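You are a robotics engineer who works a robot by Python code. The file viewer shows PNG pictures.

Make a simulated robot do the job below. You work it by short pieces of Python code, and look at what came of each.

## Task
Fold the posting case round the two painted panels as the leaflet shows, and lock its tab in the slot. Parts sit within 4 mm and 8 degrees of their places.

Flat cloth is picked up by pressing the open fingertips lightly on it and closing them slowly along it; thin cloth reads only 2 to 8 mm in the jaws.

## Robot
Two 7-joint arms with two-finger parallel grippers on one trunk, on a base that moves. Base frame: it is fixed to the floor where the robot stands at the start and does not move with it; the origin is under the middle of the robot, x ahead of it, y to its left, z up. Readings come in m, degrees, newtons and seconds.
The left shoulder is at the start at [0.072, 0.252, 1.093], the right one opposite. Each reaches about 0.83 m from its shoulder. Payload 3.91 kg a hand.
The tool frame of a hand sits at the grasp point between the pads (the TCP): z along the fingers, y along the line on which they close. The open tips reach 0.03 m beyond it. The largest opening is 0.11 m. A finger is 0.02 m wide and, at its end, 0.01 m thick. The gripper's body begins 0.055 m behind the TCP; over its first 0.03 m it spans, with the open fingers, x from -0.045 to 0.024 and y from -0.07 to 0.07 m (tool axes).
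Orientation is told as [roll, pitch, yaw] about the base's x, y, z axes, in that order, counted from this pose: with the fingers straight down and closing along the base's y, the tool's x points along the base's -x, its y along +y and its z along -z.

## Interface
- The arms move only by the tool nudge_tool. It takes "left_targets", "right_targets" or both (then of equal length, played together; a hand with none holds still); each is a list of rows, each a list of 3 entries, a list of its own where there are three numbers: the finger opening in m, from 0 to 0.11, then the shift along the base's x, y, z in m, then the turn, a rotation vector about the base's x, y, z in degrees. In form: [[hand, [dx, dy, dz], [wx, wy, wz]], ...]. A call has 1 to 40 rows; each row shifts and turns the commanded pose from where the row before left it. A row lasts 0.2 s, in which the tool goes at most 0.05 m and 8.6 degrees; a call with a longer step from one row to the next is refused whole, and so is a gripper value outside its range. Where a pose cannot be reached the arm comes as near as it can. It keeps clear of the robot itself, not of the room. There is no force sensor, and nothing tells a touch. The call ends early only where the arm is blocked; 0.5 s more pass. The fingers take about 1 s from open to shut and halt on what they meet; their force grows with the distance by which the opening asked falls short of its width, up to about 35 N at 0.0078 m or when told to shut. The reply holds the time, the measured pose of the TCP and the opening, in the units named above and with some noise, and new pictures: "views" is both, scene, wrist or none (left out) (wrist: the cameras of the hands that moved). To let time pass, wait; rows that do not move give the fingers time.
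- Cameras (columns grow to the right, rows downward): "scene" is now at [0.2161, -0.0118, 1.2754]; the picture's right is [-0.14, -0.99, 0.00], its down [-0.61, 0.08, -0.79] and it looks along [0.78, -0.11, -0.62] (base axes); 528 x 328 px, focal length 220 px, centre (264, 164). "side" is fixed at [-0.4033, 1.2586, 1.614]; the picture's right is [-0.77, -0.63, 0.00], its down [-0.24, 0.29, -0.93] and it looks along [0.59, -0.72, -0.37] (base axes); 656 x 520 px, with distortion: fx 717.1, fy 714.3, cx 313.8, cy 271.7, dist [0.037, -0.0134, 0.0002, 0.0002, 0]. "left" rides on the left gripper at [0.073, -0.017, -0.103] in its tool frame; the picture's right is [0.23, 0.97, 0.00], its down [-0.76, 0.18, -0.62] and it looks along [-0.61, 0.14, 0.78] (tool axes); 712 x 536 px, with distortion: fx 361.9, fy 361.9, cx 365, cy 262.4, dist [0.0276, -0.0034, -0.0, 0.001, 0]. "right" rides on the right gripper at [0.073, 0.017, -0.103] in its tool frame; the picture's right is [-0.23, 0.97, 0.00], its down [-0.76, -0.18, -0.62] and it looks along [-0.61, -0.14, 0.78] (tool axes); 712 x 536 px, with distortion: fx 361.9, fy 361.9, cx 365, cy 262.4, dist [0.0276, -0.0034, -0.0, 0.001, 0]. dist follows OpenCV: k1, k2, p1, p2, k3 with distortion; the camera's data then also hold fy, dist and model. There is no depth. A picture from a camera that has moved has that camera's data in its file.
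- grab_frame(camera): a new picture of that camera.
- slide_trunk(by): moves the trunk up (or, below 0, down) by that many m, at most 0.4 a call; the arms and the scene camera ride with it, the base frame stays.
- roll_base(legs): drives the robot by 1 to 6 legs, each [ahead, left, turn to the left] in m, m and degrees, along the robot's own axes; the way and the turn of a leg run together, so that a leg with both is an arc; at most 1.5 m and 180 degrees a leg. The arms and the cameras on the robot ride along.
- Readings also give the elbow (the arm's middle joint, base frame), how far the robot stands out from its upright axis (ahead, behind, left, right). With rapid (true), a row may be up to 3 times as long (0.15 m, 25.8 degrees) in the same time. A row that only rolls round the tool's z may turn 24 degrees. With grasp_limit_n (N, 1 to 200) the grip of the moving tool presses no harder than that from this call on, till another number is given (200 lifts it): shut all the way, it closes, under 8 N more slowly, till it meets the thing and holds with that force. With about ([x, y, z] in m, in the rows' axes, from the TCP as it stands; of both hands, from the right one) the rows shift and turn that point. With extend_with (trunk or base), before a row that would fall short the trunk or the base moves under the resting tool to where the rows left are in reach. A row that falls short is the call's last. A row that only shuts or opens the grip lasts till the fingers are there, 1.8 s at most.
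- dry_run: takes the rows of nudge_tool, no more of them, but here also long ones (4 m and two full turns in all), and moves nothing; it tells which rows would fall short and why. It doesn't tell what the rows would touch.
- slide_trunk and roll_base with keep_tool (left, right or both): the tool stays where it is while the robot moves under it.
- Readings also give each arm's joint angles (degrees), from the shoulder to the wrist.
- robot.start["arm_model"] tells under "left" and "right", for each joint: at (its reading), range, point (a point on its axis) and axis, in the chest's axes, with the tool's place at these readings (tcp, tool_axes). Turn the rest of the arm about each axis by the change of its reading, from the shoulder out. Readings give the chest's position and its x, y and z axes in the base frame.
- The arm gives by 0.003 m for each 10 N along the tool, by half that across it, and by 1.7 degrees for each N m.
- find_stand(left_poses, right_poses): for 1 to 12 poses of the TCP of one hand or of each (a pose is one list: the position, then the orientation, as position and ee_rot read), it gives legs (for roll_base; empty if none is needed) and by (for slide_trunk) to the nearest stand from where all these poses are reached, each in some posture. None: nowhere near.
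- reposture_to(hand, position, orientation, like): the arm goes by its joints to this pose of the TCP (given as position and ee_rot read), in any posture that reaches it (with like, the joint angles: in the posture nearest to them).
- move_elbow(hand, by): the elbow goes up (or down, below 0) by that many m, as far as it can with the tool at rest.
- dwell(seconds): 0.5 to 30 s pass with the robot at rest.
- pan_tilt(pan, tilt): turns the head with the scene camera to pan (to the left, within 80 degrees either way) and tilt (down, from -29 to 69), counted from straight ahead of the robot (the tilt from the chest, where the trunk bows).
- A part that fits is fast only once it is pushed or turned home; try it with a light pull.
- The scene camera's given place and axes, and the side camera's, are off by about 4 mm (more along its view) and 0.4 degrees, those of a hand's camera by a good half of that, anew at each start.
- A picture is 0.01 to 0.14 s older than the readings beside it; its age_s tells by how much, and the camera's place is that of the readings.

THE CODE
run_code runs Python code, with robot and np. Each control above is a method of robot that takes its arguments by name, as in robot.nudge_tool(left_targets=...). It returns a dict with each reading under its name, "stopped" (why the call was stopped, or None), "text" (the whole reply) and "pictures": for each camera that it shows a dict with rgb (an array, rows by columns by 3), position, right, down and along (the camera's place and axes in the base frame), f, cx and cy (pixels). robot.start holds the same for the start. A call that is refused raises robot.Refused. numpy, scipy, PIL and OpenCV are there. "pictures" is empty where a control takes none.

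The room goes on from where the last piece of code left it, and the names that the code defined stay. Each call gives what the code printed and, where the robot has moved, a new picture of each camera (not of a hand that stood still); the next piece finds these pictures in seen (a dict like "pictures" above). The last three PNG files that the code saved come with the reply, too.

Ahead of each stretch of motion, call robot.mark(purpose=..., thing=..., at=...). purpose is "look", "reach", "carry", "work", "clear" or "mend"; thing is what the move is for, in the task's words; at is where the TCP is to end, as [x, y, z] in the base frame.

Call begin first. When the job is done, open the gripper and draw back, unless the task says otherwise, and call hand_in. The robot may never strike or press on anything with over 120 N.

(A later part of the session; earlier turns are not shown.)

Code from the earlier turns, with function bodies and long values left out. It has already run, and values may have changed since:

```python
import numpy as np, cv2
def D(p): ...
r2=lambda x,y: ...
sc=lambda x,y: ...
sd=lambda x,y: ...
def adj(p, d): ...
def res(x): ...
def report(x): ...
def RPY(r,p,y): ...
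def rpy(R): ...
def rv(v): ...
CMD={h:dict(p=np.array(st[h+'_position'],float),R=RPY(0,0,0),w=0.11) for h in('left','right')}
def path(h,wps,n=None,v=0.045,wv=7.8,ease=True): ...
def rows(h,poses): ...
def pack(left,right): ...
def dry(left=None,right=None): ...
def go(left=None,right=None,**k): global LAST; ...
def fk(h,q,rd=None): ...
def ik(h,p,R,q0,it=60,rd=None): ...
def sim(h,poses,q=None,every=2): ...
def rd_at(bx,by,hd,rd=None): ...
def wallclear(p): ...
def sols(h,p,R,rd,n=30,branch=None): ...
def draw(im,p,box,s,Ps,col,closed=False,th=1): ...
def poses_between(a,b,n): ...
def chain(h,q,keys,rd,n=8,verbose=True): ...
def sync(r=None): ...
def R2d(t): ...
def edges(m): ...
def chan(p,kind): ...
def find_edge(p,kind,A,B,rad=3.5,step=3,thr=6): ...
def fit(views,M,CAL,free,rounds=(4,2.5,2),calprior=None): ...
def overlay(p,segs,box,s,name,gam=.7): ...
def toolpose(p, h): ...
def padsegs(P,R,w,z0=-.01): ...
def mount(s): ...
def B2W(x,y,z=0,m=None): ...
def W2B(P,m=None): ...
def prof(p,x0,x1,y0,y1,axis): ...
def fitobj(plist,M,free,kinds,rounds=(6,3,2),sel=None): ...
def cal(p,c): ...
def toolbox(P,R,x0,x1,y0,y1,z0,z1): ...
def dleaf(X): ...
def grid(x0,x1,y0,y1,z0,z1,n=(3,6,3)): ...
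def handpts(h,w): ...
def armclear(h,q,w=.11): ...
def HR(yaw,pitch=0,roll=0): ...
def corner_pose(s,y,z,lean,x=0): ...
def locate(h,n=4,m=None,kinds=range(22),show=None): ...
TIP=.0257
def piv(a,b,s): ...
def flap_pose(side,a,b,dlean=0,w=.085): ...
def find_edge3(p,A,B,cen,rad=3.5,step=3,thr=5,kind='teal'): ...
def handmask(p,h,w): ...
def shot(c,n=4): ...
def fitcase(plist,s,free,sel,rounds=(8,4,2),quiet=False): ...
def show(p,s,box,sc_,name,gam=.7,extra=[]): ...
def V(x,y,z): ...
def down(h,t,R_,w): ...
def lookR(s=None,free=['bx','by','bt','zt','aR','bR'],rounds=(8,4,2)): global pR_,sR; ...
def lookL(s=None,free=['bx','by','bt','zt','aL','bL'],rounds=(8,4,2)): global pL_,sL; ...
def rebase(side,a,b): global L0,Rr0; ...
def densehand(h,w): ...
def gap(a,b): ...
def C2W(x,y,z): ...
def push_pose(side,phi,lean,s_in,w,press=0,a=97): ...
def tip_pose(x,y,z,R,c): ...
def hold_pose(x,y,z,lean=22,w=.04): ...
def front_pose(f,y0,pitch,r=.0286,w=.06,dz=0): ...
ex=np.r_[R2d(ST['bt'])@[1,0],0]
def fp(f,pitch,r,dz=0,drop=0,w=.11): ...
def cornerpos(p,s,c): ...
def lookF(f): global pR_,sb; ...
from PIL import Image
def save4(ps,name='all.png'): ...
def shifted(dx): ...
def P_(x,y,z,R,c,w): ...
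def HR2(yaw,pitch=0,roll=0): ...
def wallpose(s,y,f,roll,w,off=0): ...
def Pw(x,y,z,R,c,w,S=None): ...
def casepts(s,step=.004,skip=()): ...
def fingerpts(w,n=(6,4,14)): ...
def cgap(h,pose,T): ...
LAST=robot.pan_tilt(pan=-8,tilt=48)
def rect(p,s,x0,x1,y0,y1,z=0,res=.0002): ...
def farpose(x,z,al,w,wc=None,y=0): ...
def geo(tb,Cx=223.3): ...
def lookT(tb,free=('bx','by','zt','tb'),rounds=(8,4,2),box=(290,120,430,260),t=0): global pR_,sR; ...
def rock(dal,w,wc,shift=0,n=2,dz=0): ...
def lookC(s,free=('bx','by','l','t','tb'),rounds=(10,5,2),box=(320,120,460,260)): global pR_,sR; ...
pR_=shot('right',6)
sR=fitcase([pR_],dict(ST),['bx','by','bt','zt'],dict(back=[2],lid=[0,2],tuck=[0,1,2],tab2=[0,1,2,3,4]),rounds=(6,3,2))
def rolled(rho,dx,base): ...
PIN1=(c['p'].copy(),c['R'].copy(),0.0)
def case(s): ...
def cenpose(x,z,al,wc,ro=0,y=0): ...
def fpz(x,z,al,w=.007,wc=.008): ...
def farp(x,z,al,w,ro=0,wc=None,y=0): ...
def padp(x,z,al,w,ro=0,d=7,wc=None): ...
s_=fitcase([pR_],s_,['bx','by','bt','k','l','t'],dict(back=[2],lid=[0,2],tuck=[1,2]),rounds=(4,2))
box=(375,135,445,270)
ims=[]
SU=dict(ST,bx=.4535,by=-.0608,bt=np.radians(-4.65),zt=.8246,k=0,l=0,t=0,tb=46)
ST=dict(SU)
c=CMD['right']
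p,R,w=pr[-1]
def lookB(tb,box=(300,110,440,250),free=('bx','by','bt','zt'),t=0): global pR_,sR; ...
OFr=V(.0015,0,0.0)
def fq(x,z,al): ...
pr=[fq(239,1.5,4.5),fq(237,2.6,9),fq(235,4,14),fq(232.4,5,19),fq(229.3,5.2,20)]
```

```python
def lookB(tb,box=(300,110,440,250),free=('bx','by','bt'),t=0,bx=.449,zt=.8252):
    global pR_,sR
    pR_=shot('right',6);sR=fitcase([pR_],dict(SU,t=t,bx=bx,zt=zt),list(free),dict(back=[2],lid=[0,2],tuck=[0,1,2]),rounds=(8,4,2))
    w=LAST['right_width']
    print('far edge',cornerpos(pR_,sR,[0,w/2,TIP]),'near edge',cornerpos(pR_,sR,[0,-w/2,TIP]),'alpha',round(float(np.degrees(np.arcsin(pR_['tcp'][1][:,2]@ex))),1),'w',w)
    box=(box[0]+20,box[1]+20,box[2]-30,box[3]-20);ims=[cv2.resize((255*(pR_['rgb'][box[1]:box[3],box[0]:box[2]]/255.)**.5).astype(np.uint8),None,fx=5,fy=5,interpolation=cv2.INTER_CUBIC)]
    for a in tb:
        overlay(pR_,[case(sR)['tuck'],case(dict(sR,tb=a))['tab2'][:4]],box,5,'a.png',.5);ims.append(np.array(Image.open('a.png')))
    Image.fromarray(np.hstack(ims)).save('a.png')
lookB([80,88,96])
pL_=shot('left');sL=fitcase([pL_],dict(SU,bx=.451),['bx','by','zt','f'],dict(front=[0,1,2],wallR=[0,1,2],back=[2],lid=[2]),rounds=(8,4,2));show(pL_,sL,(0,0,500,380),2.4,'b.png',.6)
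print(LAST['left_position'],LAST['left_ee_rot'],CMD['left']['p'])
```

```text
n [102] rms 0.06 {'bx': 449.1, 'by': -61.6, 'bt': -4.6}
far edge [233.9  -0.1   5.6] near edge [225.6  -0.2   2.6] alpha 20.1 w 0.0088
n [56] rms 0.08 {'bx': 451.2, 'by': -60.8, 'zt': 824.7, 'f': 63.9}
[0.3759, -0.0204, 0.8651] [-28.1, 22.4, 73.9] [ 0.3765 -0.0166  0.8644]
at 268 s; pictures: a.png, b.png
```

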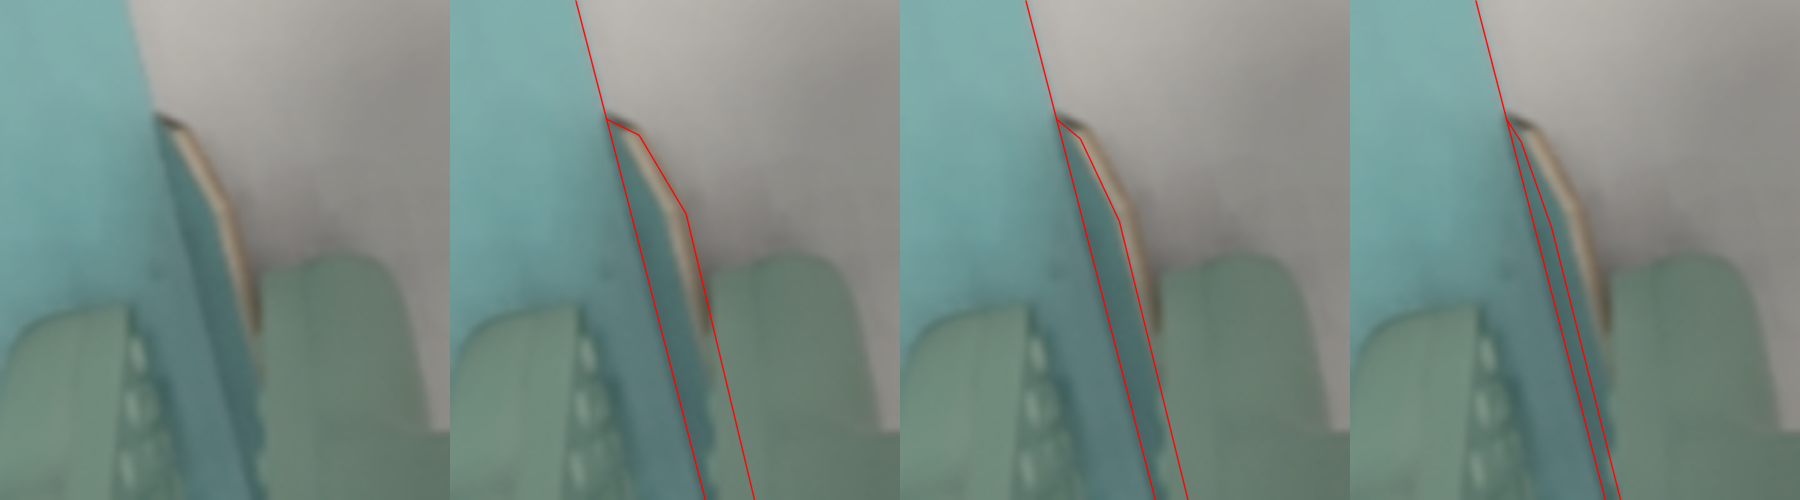

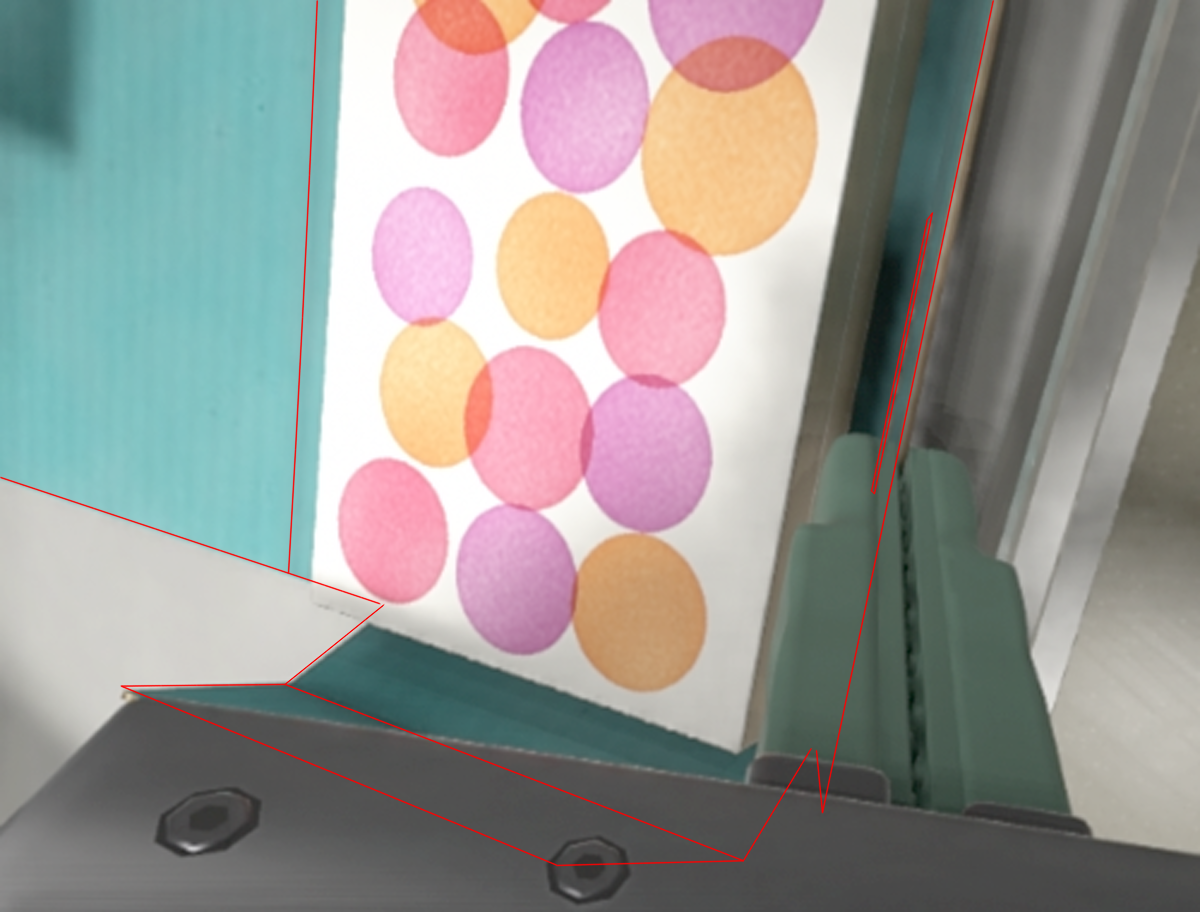

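```python
pr=[fq(227.2,5.2,20),fq(225.2,4.6,18.5),fq(223.6,3.5,16)]
go(None,pr)
lookB([125,135,145])
```

```text
right [0.6683, -0.0772, 0.8545] [16.5, -0.1, -94.8] w 0.0087 err mm [1.7 1.  2.9] deg [-0.1 -0.5 -0.5] elbow [0.4213, -0.3087, 1.0783] q [118.4, 18.8, -97.6, 81.2, -105.5, 74.3, -25.2]
t 268.9 stopped None out [0.655, 0.304, 0.346, 0.401] chest [0.1144, 0.0528, 1.1046]
n [104] rms 0.12 {'bx': 450.5, 'by': -61.1, 'bt': -4.6}
far edge [229.2  -0.1   4.4] near edge [220.9  -0.1   1.9] alpha 16.4 w 0.0087
at 269 s; pictures: scene, right, side, a.png
```

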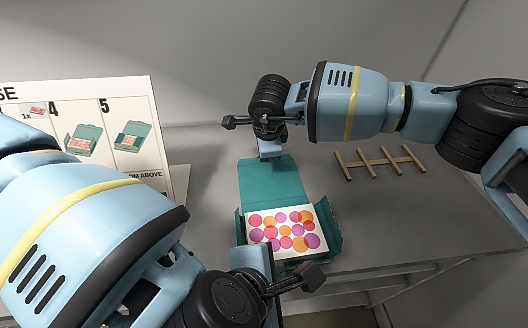

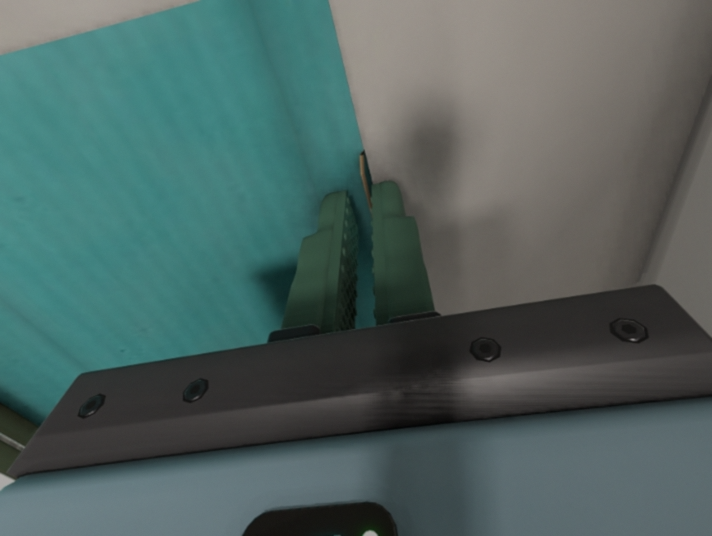

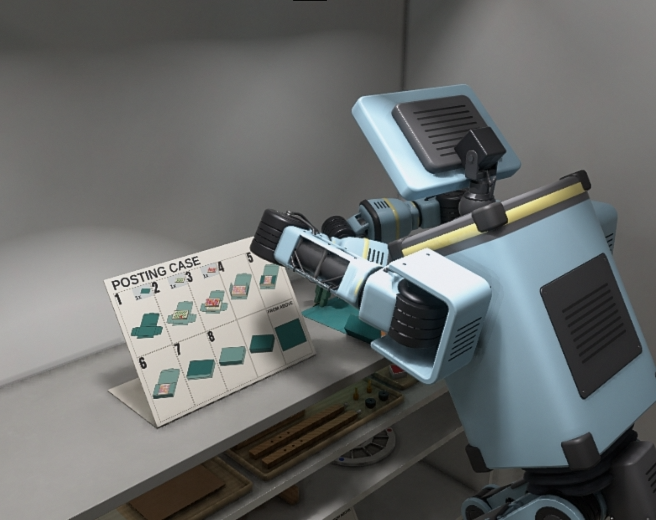

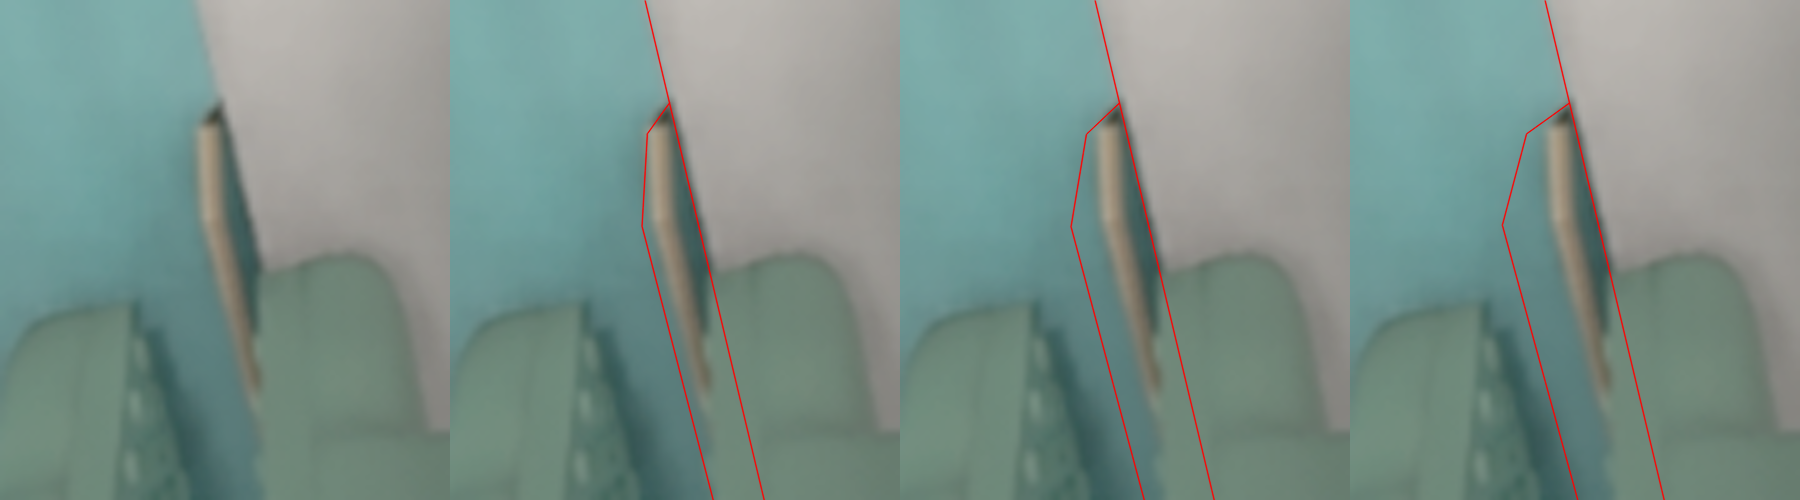

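```python
pr=[fq(222.2,3.0,14.5),fq(221,2.5,13)]
go(None,pr)
lookB([128,136,144])
print(LAST['left_position'],LAST['left_ee_rot'])
```

```text
right [0.6661, -0.0773, 0.8531] [13.5, -0.3, -94.4] w 0.0088 err mm [0.8 0.8 1.9] deg [-0.3 -0.5 -0.1] elbow [0.4224, -0.3079, 1.0791] q [118.2, 17.9, -96.9, 78.8, -102.5, 75.9, -28.0]
t 269.9 stopped None out [0.657, 0.304, 0.346, 0.396] chest [0.1142, 0.0529, 1.1046]
n [104] rms 0.14 {'bx': 450.2, 'by': -60.2, 'bt': -4.7}
far edge [226.6   0.    4.7] near edge [218.   -0.    2.6] alpha 13.5 w 0.0088
[0.3738, -0.0199, 0.8643] [-28.0, 22.4, 73.9]
at 270 s; pictures: scene, right, side, a.png
```

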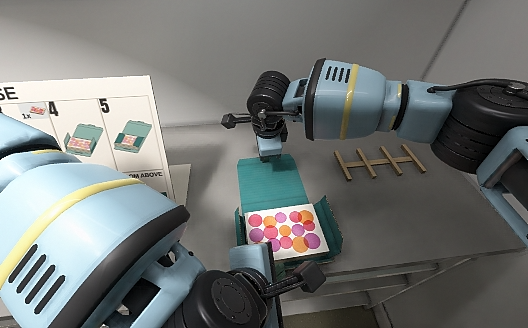

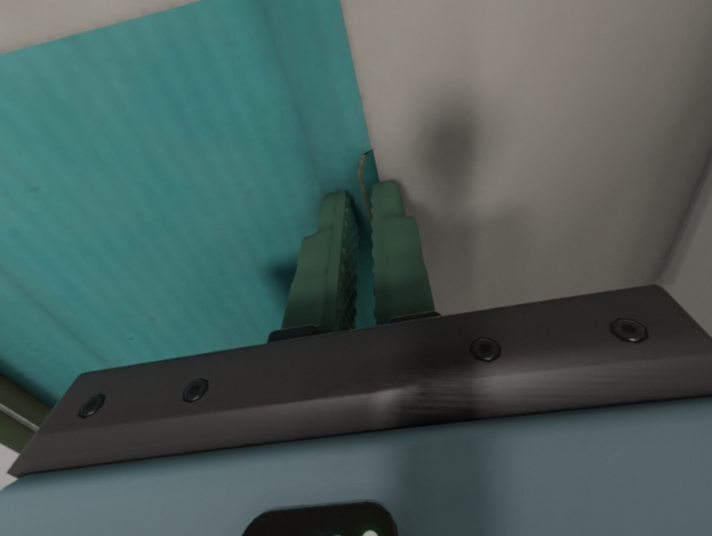

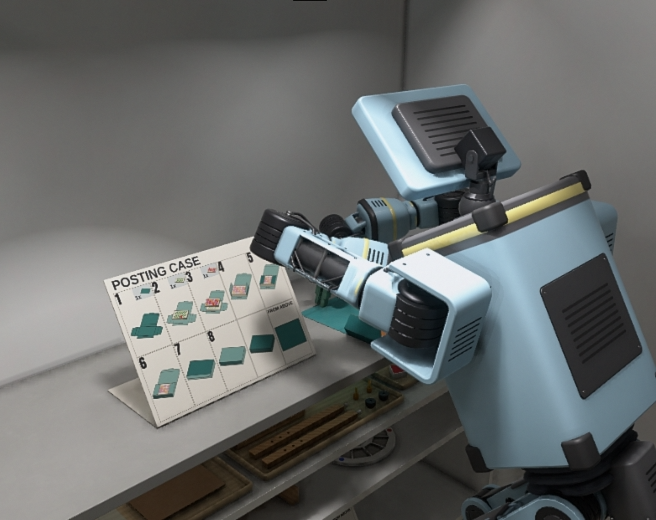

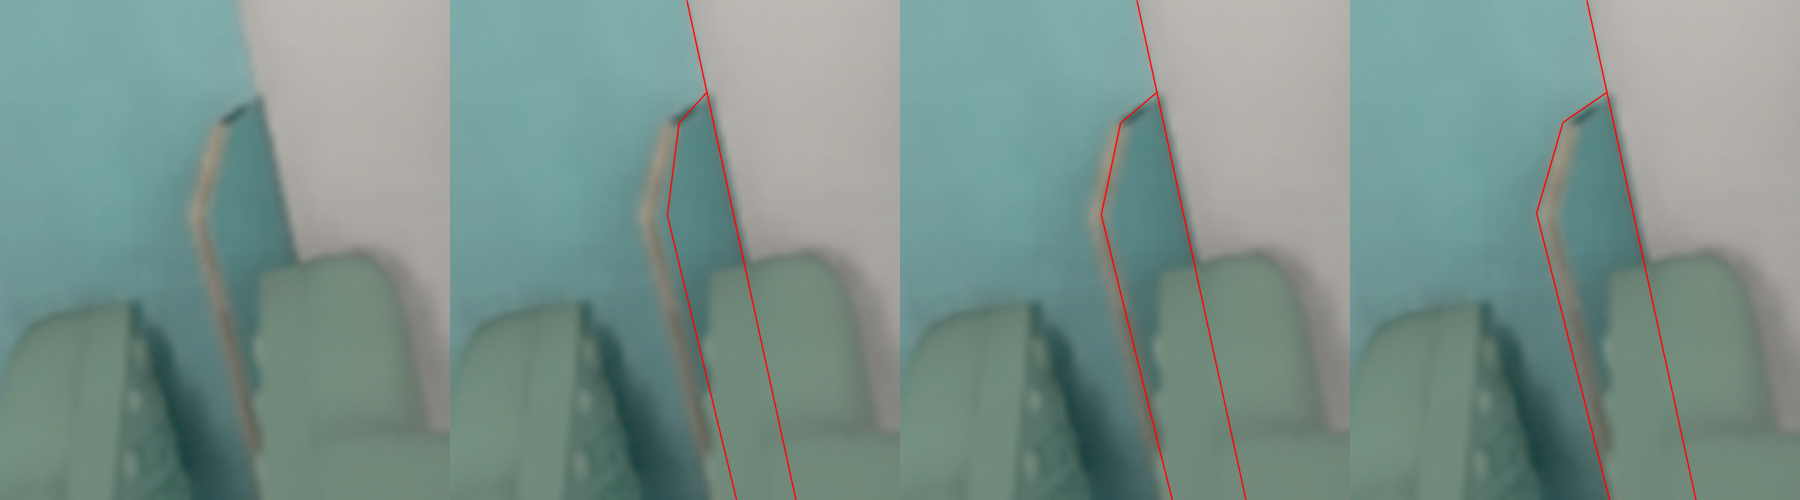

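```python
LAST=robot.dwell(seconds=15)
pr=[fq(224,4.2,13),fq(229,5,10),fq(234,4.5,6),fq(236,4,3)]
robot.mark(purpose='clear',thing='tab of the posting case',at=[float(x) for x in pr[-1][0]])
go(None,pr)
lookB([80,90,100],bx=.452)
```

```text
right [0.684, -0.0797, 0.8547] [3.2, 0.1, -94.4] w 0.009 err mm [-0.5 -0.1  0.7] deg [ 0.1 -0.2 -0.1] elbow [0.4339, -0.2726, 1.0749] q [117.1, 11.6, -94.3, 61.6, -92.7, 82.2, -41.0]
t 286.4 stopped None out [0.686, 0.304, 0.346, 0.36] chest [0.1144, 0.0528, 1.1046]
n [114] rms 0.30 {'bx': 452.3, 'by': -61.1, 'bt': -4.6}
far edge [238.1  -0.5   4.1] near edge [229.1  -0.5   3.6] alpha 3.2 w 0.009
at 286 s; pictures: scene, right, side, a.png
```

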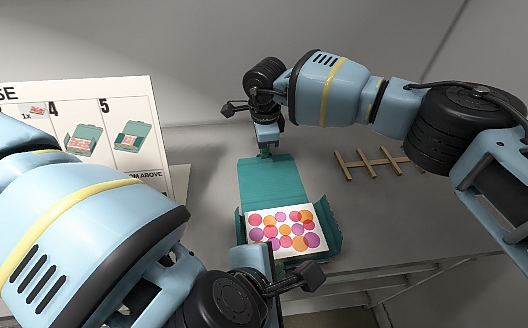

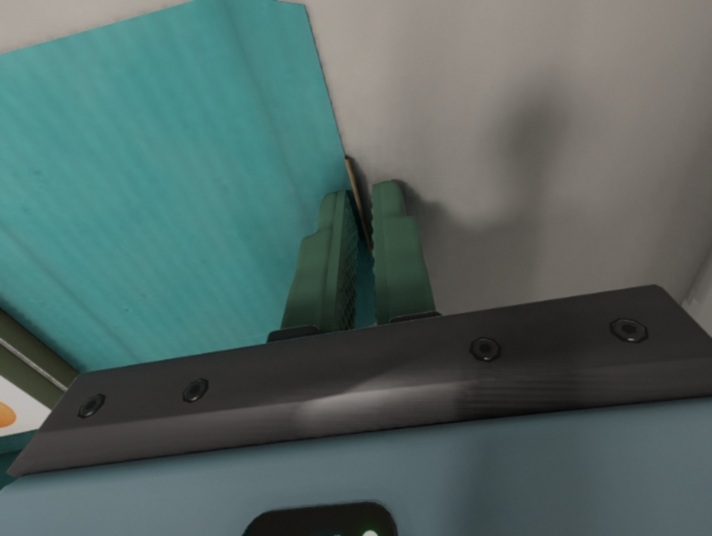

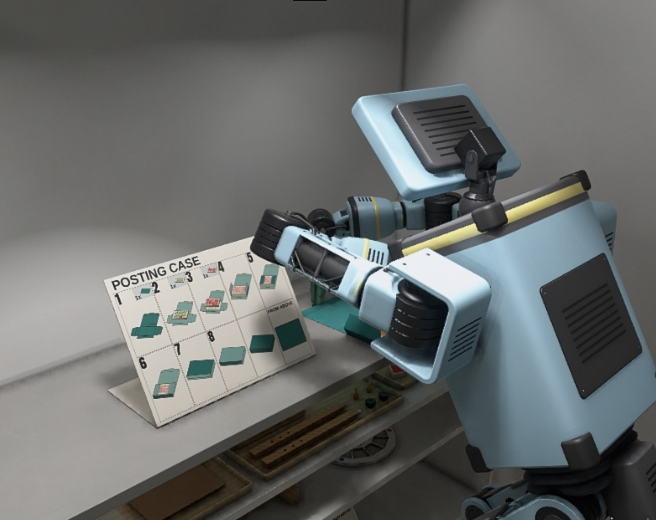

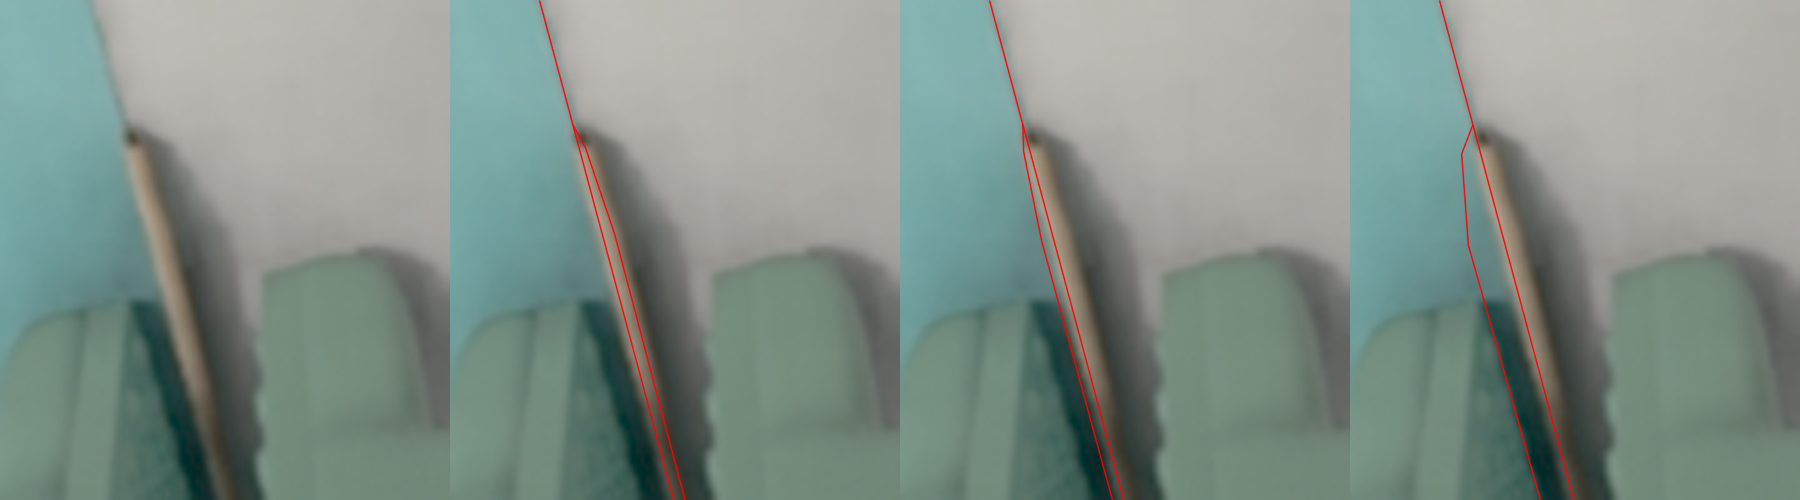

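```python
pr=[fq(231.5,5.6,8),fq(228,5.8,12),fq(225,4.8,13),fq(222.6,3.2,12),fq(221,1.4,9),fq(220.6,-.5,6)]
robot.mark(purpose='work',thing='tab of the posting case',at=[float(x) for x in pr[-1][0]])
go(None,pr)
lookB([150,160,170],bx=.4505)
```

```text
right [0.6677, -0.0775, 0.8526] [6.4, 0.0, -94.4] w 0.0089 err mm [-0.2  0.8  3.4] deg [-0.  -0.4 -0.1] elbow [0.4287, -0.2939, 1.0749] q [117.4, 15.1, -95.2, 70.7, -95.9, 79.8, -34.8]
t 287.9 stopped None out [0.668, 0.304, 0.346, 0.38] chest [0.1144, 0.0529, 1.1046]
n [100] rms 0.16 {'bx': 452.8, 'by': -61.2, 'bt': -4.5}
far edge [225.6  -0.6   1.8] near edge [216.8  -0.6   0.8] alpha 6.4 w 0.0089
at 288 s; pictures: scene, right, side, a.png
```

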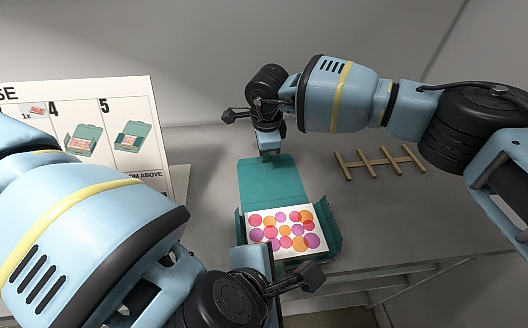

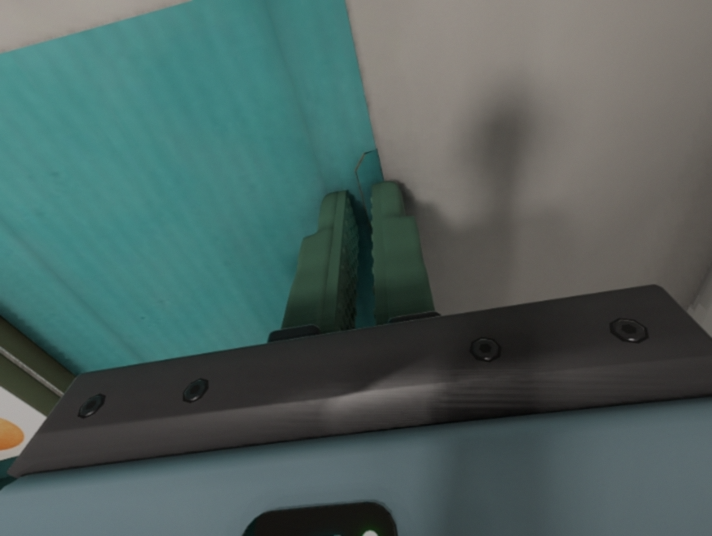

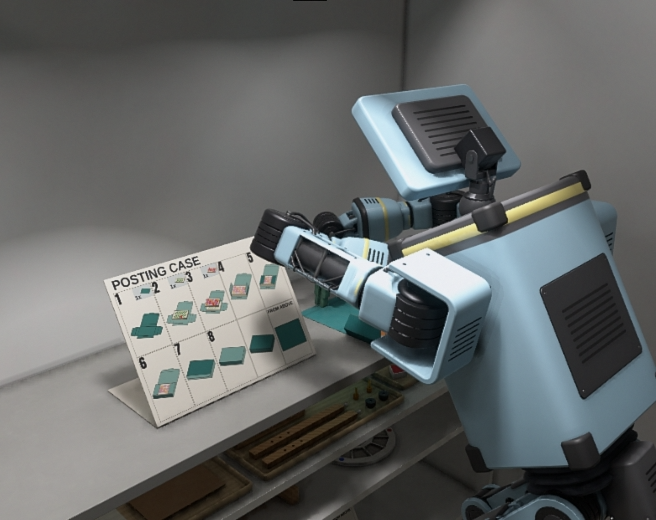

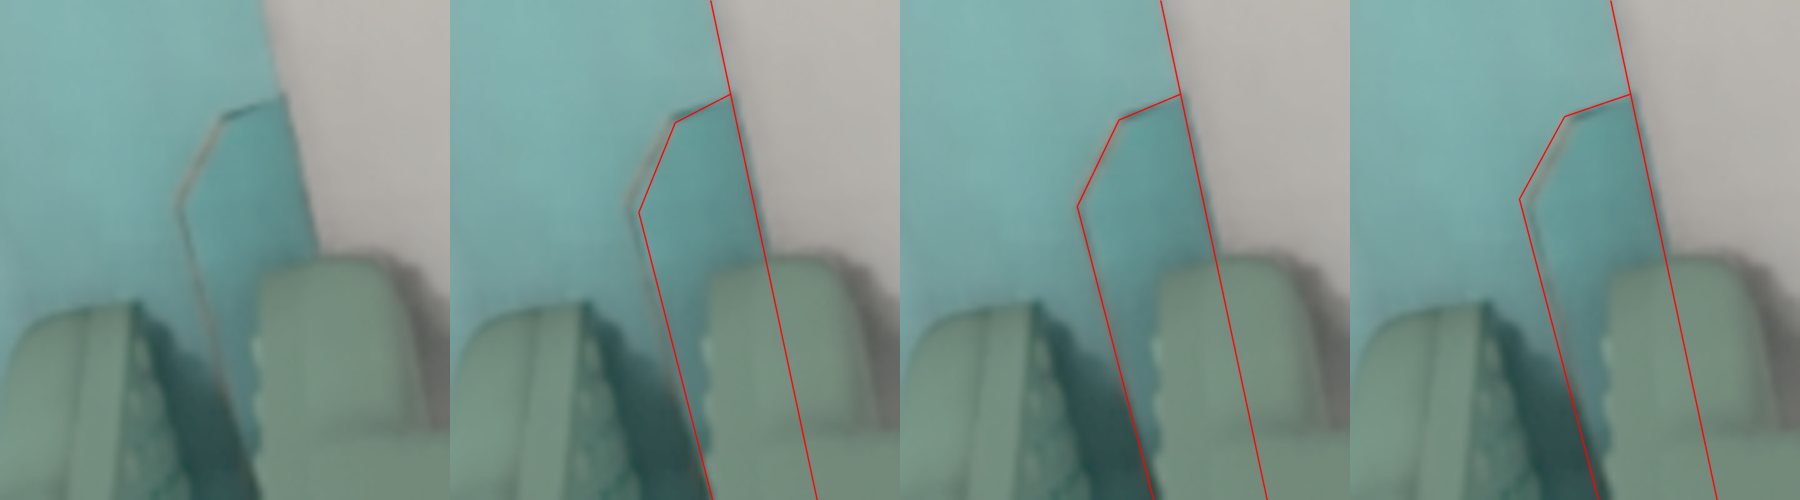

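```python
LAST=robot.dwell(seconds=20)
OFr=V(.0015,0,0.0)
pr=[fq(222.5,3.5,6),fq(228,6.5,4),farp(233,12,1,.009),farp(234,19,-4,.009,1,wc=.04),farp(241,20,-9,.02,3,wc=.04),farp(240,17,-12,.032,4.5,wc=.04),farp(237,14,-13,.04,5),farp(237,14,-13,.04,5)]
pl=[rolled(r,.018,PIN1) for r in(0,0,0,.8,2.6,4.6,6,6.5)]
robot.mark(purpose='reach',thing='lid of the posting case',at=[float(x) for x in pr[-1][0]])
go(pl,pr)
pR_=shot('right',6);sR=fitcase([pR_],dict(SU,bx=.4535,ro=6.5,tb=98),['bx','by','bt','ro','zt'],dict(back=[2],lid=[0,2],tuck=[0,1,2]),rounds=(12,6,2))
w=LAST['right_width'];print(cornerpos(pR_,sR,[0,w/2,TIP]),cornerpos(pR_,sR,[0,-w/2,TIP]),w)
box=(350,125,440,265);ims=[cv2.resize((255*(pR_['rgb'][box[1]:box[3],box[0]:box[2]]/255.)**.5).astype(np.uint8),None,fx=5,fy=5,interpolation=cv2.INTER_CUBIC)]
for a in (90,98,106):
    overlay(pR_,[case(sR)['tuck'],case(dict(sR,tb=a))['tab2']],box,5,'a.png',.5);ims.append(np.array(Image.open('a.png')))
Image.fromarray(np.hstack(ims)).save('a.png')
```

```text
left [0.3759, -0.0255, 0.8767] [-27.4, 15.8, 74.1] w 0.0004 err mm [-0.1 -3.5 -0.5] deg [ 0.  -0.3  0. ] elbow [0.4761, 0.2585, 1.1737] q [135.7, 3.0, -111.7, 134.9, -127.1, 69.2, 47.2]
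right [0.6776, -0.08, 0.8691] [-13.1, 4.7, -94.4] w 0.04 err mm [0.3 1.7 1.1] deg [-0.3  0.2 -0.1] elbow [0.4399, -0.2273, 1.0702] q [116.0, 4.2, -89.6, 40.3, -81.4, 95.0, -55.5]
t 309.8 stopped None out [0.729, 0.304, 0.321, 0.317] chest [0.1145, 0.0529, 1.1046]
n [181] rms 0.12 {'bx': 453.3, 'by': -61.3, 'bt': -4.4, 'ro': 6.4, 'zt': 825.5}
[238.6   0.5  13. ] [199.6  -0.2  22.1] 0.04
at 310 s; pictures: scene, right, left, side, a.png
```

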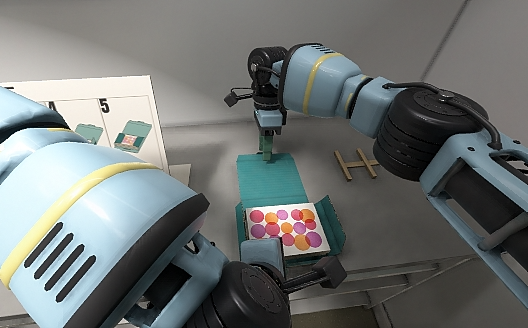

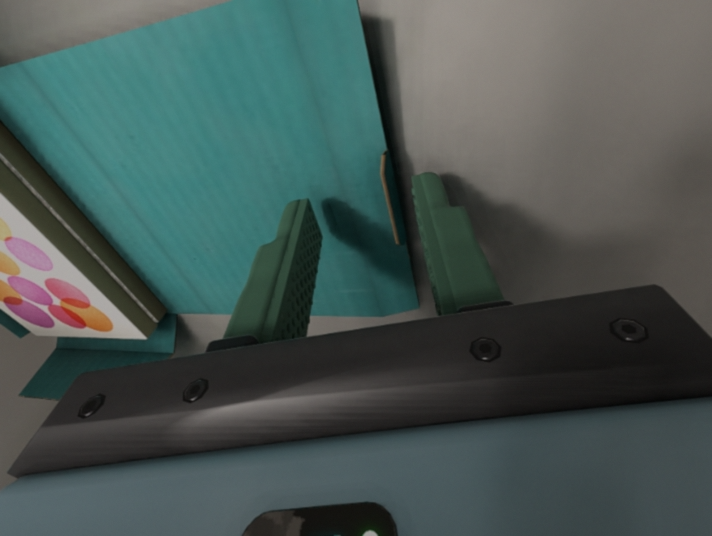

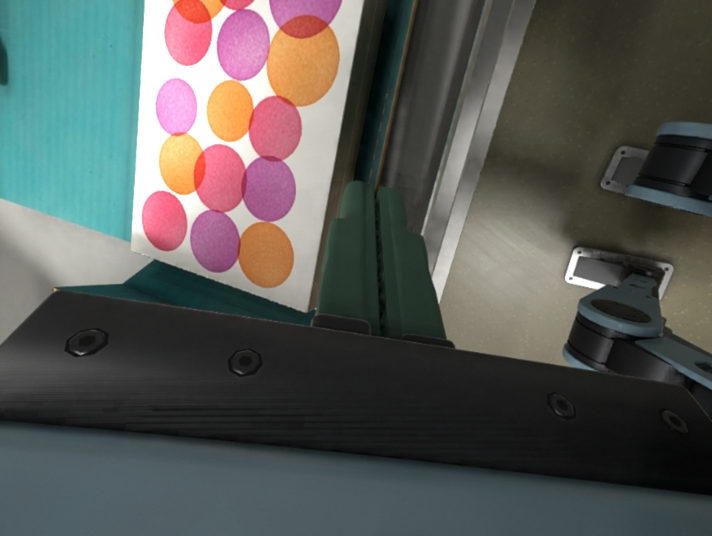

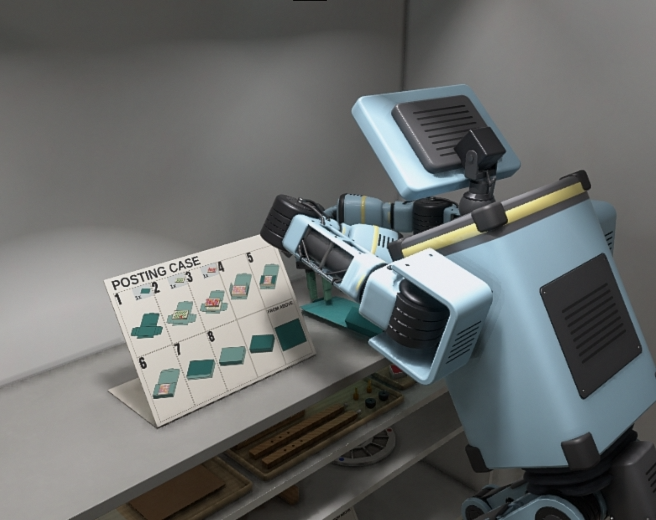

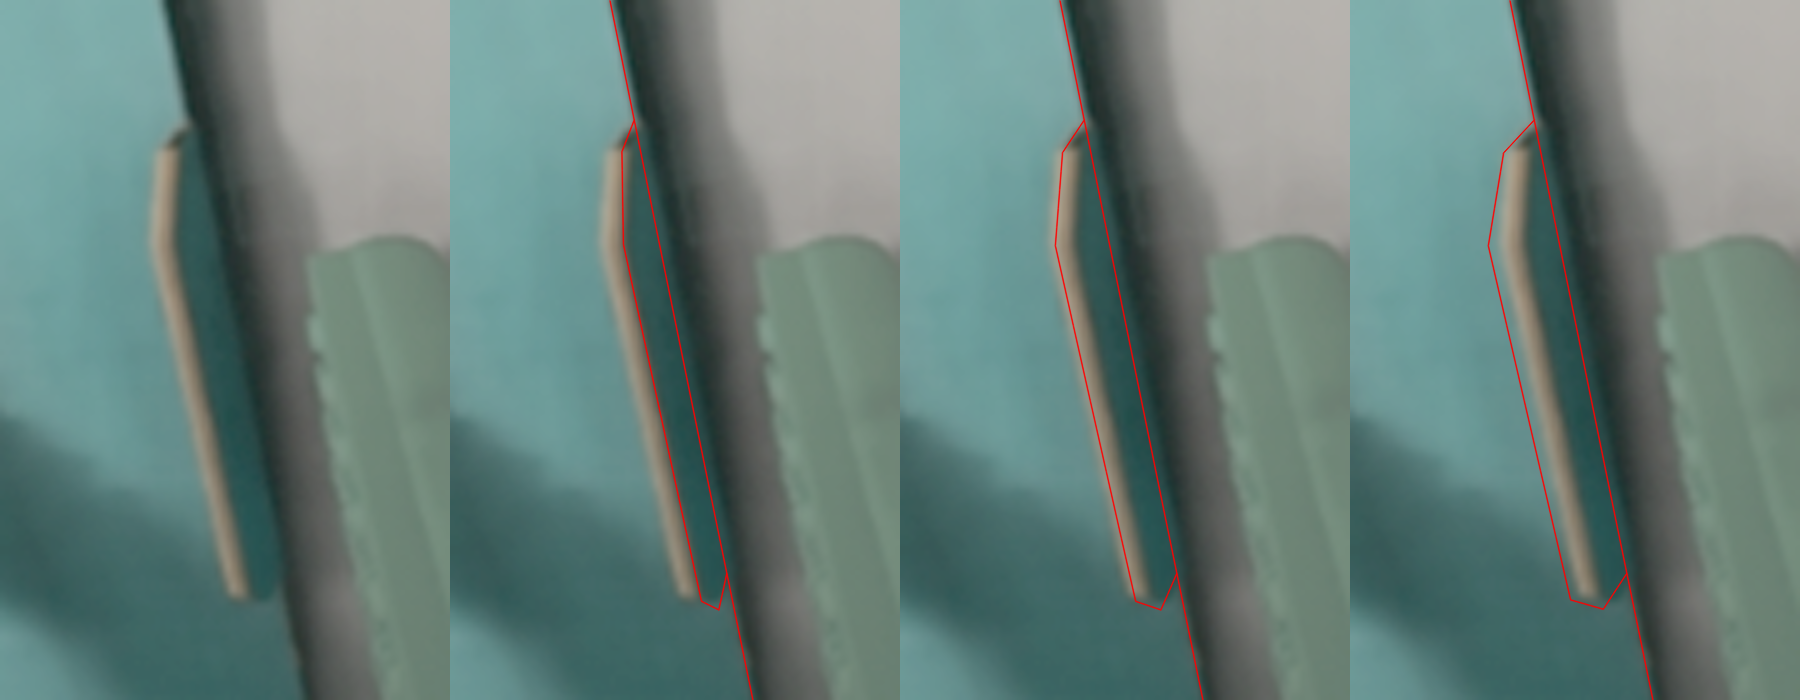

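```python
ST=dict(sR,ro=0,tb=99);SU=dict(ST);OFr=CMD['right']['p']-pR_['tcp'][0];print(OFr*1000)
W_=.04
def corner(k,l): return np.array([58.7+30*np.cos(np.radians(k))+142.3*np.cos(np.radians(k+l)),30*np.sin(np.radians(k))+142.3*np.sin(np.radians(k+l))])
def hook(th,ro=0):
    c=corner(th/2,th/2);de=np.interp(th,[3,10,20,45,60,80],[2.4,2.8,3.5,3.5,2,0]);al=np.interp(th,[3,15,30],[-12,-4,0])
    if th<=90: return padp(c[0]+.9-de,c[1]-.4,al,W_,ro,6.5)
    u=np.array([np.cos(np.radians(th)),np.sin(np.radians(th))]);e=c-6.5*u+1.2*np.array([u[1],-u[0]]);return farp(e[0],e[1],0,W_)
pr=[padp(238,13,-13,W_,5,6.5),padp(235,8.4,-13,W_,5,6.5),padp(231.5,8.3,-13,W_,5,6.5),padp(229.5,8.3,-13,W_,5,6.5)]
go(None,pr)
pr=[hook(3.4,3.8),hook(4.5,2.2),hook(7,.8),hook(11),hook(17),hook(23),hook(26)]
pl=[rolled(r,.018,PIN1) for r in(5.2,3.2,1.2,0,0,0,0)]
robot.mark(purpose='work',thing='lid of the posting case',at=[float(x) for x in hook(108)[0]])
go(pl,pr)
lookC(dict(ST,k=10,l=16),free=('by','k','l','t'),rounds=(14,6,2),box=(330,110,470,250))
```

```text
[-0.0916 -1.1001  0.0439]
right [0.667, -0.0814, 0.8573] [-12.8, 4.8, -94.5] w 0.0405 err mm [ 0.3 -0.4  0.4] deg [-0.2 -0.2 -0.2] elbow [0.4386, -0.2459, 1.064] q [115.0, 7.1, -89.8, 46.6, -81.8, 93.4, -52.2]
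t 311.1 stopped None out [0.719, 0.304, 0.323, 0.331] chest [0.1145, 0.0528, 1.1046]
left [0.3767, -0.0177, 0.8641] [-27.9, 22.3, 73.8] w 0.0004 err mm [ 0.2 -1.1 -0.3] deg [ 0.1  0.5 -0.1] elbow [0.487, 0.2839, 1.1527] q [132.0, 7.3, -114.9, 137.7, -138.1, 66.7, 51.1]
right [0.6452, -0.0755, 0.9147] [-0.6, -0.4, -94.5] w 0.0407 err mm [-1.   1.9  0.9] deg [-0.4 -0.4 -0.2] elbow [0.4282, -0.2937, 1.1099] q [123.0, 15.4, -93.1, 71.6, -86.3, 89.3, -35.1]
t 312.9 stopped None out [0.652, 0.304, 0.347, 0.381] chest [0.1143, 0.0528, 1.1048]
n [148] rms 0.41 {'by': -61.6, 'k': 0.6, 'l': 28.8, 't': -2.3}
far edge [213.4  -0.2  61.8] near edge [172.7  -0.2  62.3] alpha -0.6 w 0.0407 tab tip [207.1  -0.   77.6]
at 313 s; pictures: scene, right, left, side, a.png, b.png
```

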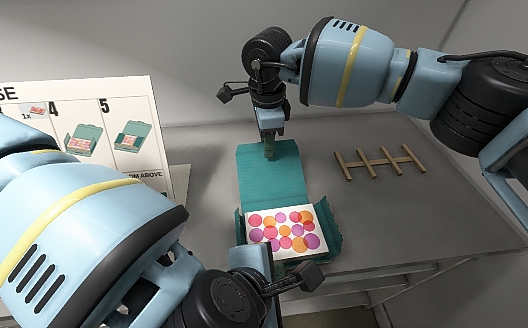

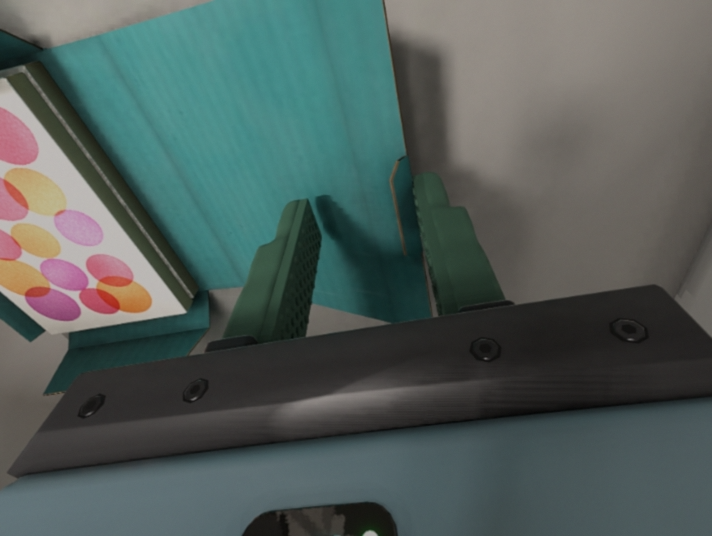

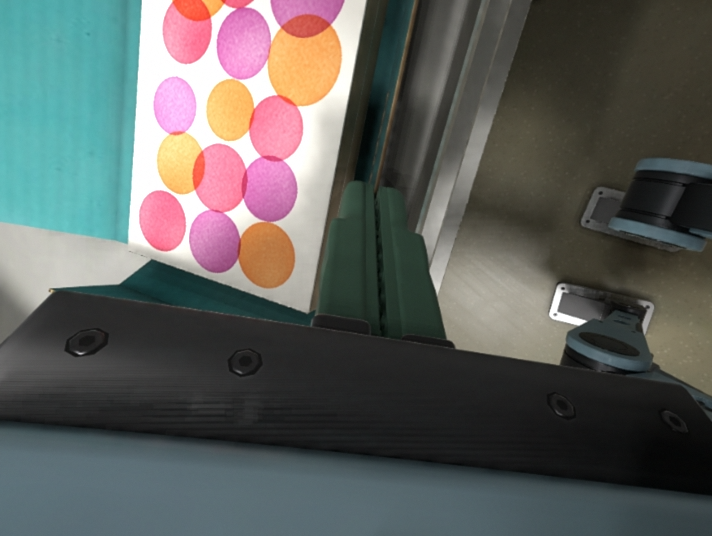

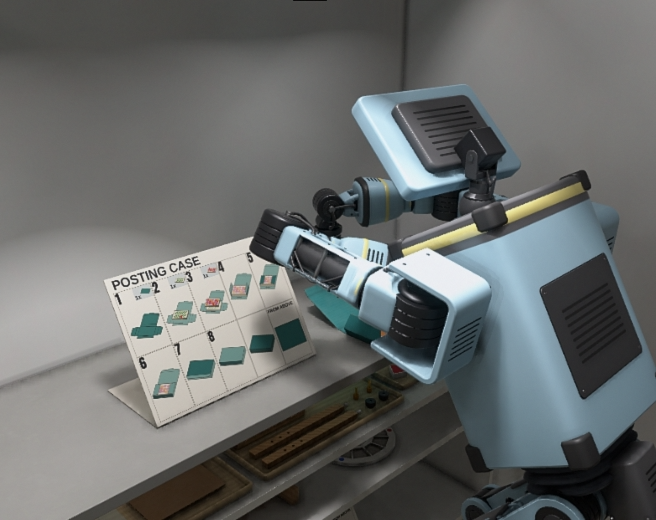

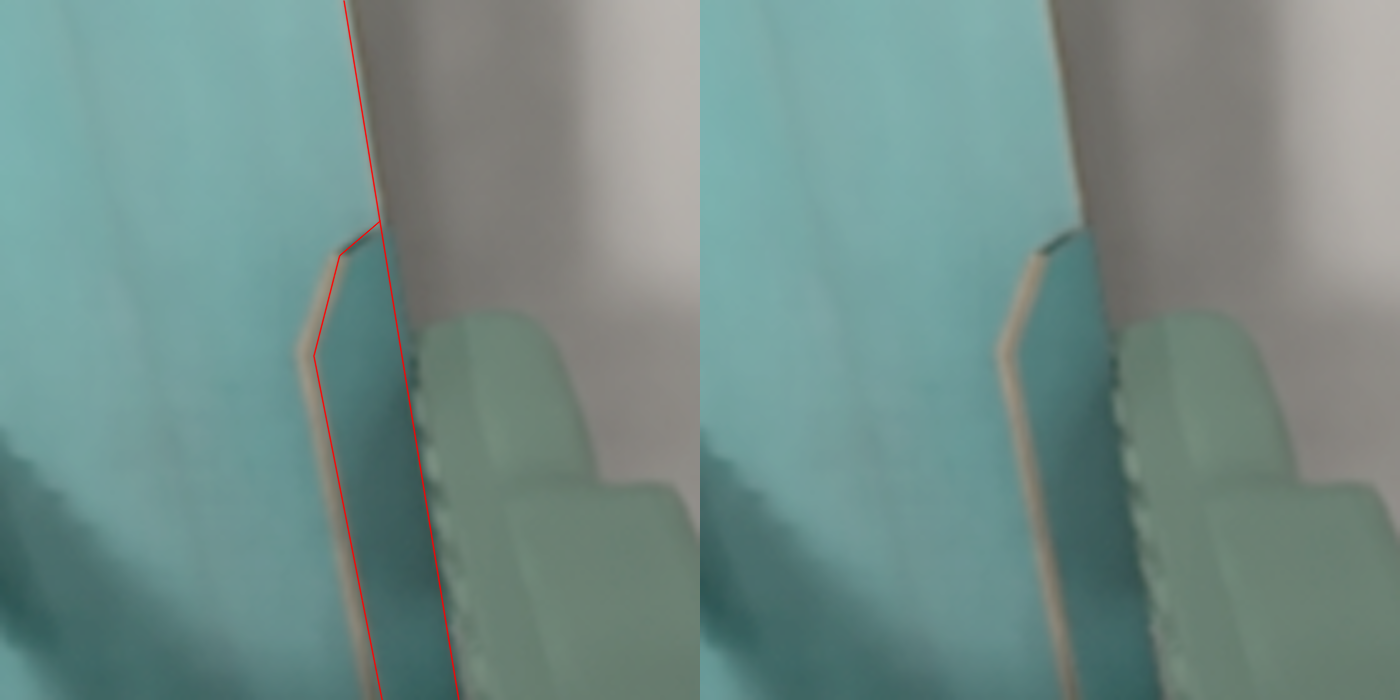

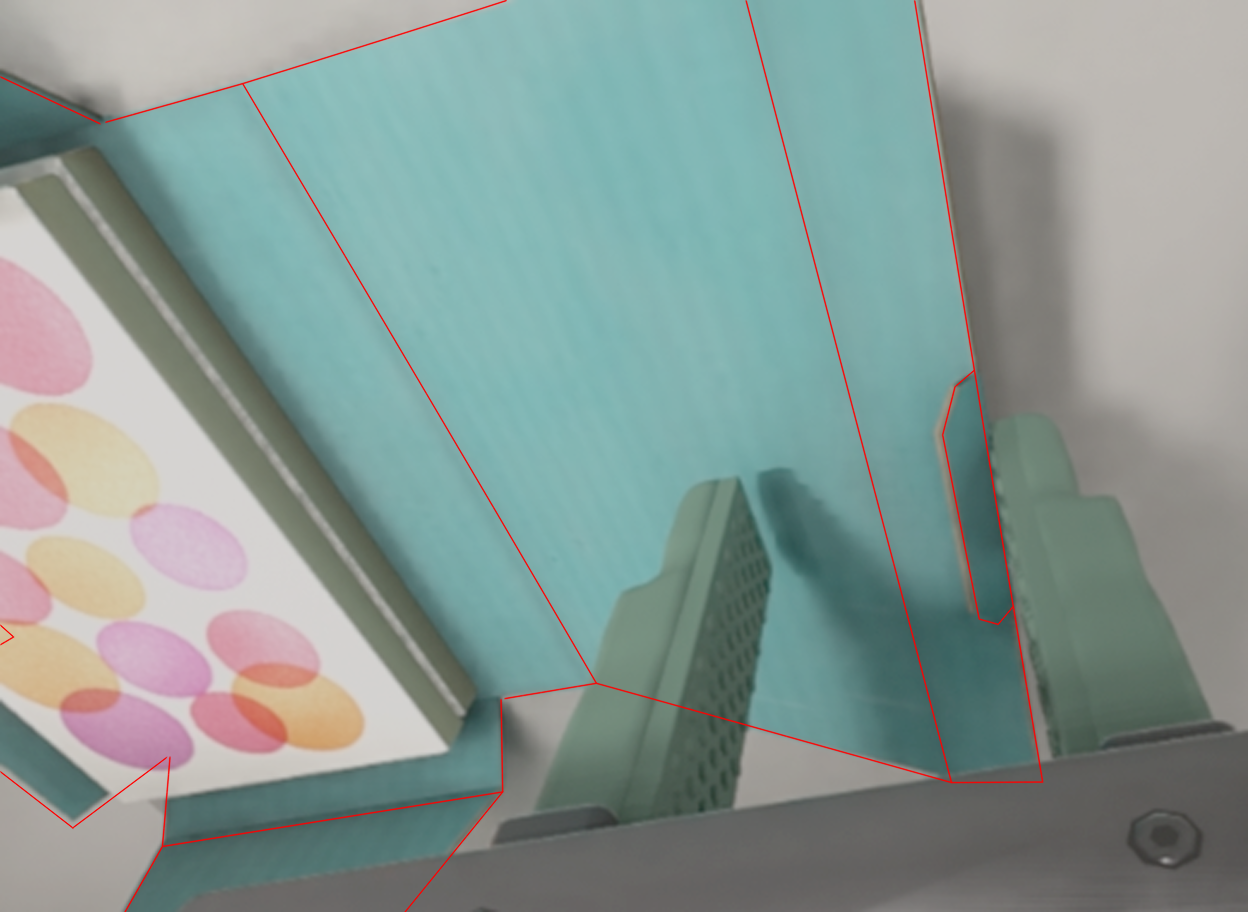

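```python
pr=[hook(t) for t in (31,39,48,58,68,78,88,97,105,110,112)]
cl=(CMD['left']['p'],CMD['left']['R'],0.0)
print([float(round(gap(cl,a),3)) for a in pr]);sim('right',pr,every=3);dry(None,pr)
go(None,pr)
lookC(dict(ST,k=56,l=56),free=('by','k','l','t'),rounds=(14,6,2),box=(330,110,470,250))
pS=shot('scene');show(pS,sR,(170,60,390,290),5,'c.png')
```

```text
[0.165, 0.158, 0.15, 0.141, 0.13, 0.112, 0.09, 0.071, 0.056, 0.048, 0.045]
0 [ 0.64  -0.077  0.926] [124.  17. -93.  74. -86.  90. -34.] e0.0000 elbow [ 0.425 -0.299  1.116]
3 [ 0.592 -0.073  0.98 ] [129.  21. -90.  87. -82.  94. -26.] e0.0000 elbow [ 0.413 -0.323  1.144]
6 [ 0.519 -0.068  1.007] [132.  26. -87. 103. -78.  95. -14.] e0.0000 elbow [ 0.398 -0.349  1.161]
9 [ 0.464 -0.063  1.004] [133.  29. -86. 115. -76.  94.  -4.] e0.0000 elbow [ 0.39  -0.362  1.164]
10 [ 0.459 -0.063  1.002] [133.  29. -86. 116. -76.  94.  -3.] e0.0000 elbow [ 0.39  -0.362  1.164]
every row is in reach
right [0.4577, -0.063, 1.0026] [-0.1, -0.3, -94.5] w 0.0399 err mm [-1.2 -0.1  0.1] deg [-0.3  0.1 -0.2] elbow [0.3932, -0.3635, 1.1582] q [131.6, 28.3, -84.7, 116.3, -76.1, 95.4, -2.1]
t 315.4 stopped None out [0.473, 0.304, 0.347, 0.445] chest [0.1144, 0.0528, 1.1046]
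n [105] rms 0.42 {'by': -59.9, 'k': 57.9, 'l': 55.7, 't': -12.1}
far edge [ 24.7  -2.6 150.6] near edge [-15.2  -2.5 150.6] alpha 0.0 w 0.0399 tab tip [ 12.6   0.  153.7]
at 315 s; pictures: scene, right, side, a.png, b.png, c.png
```

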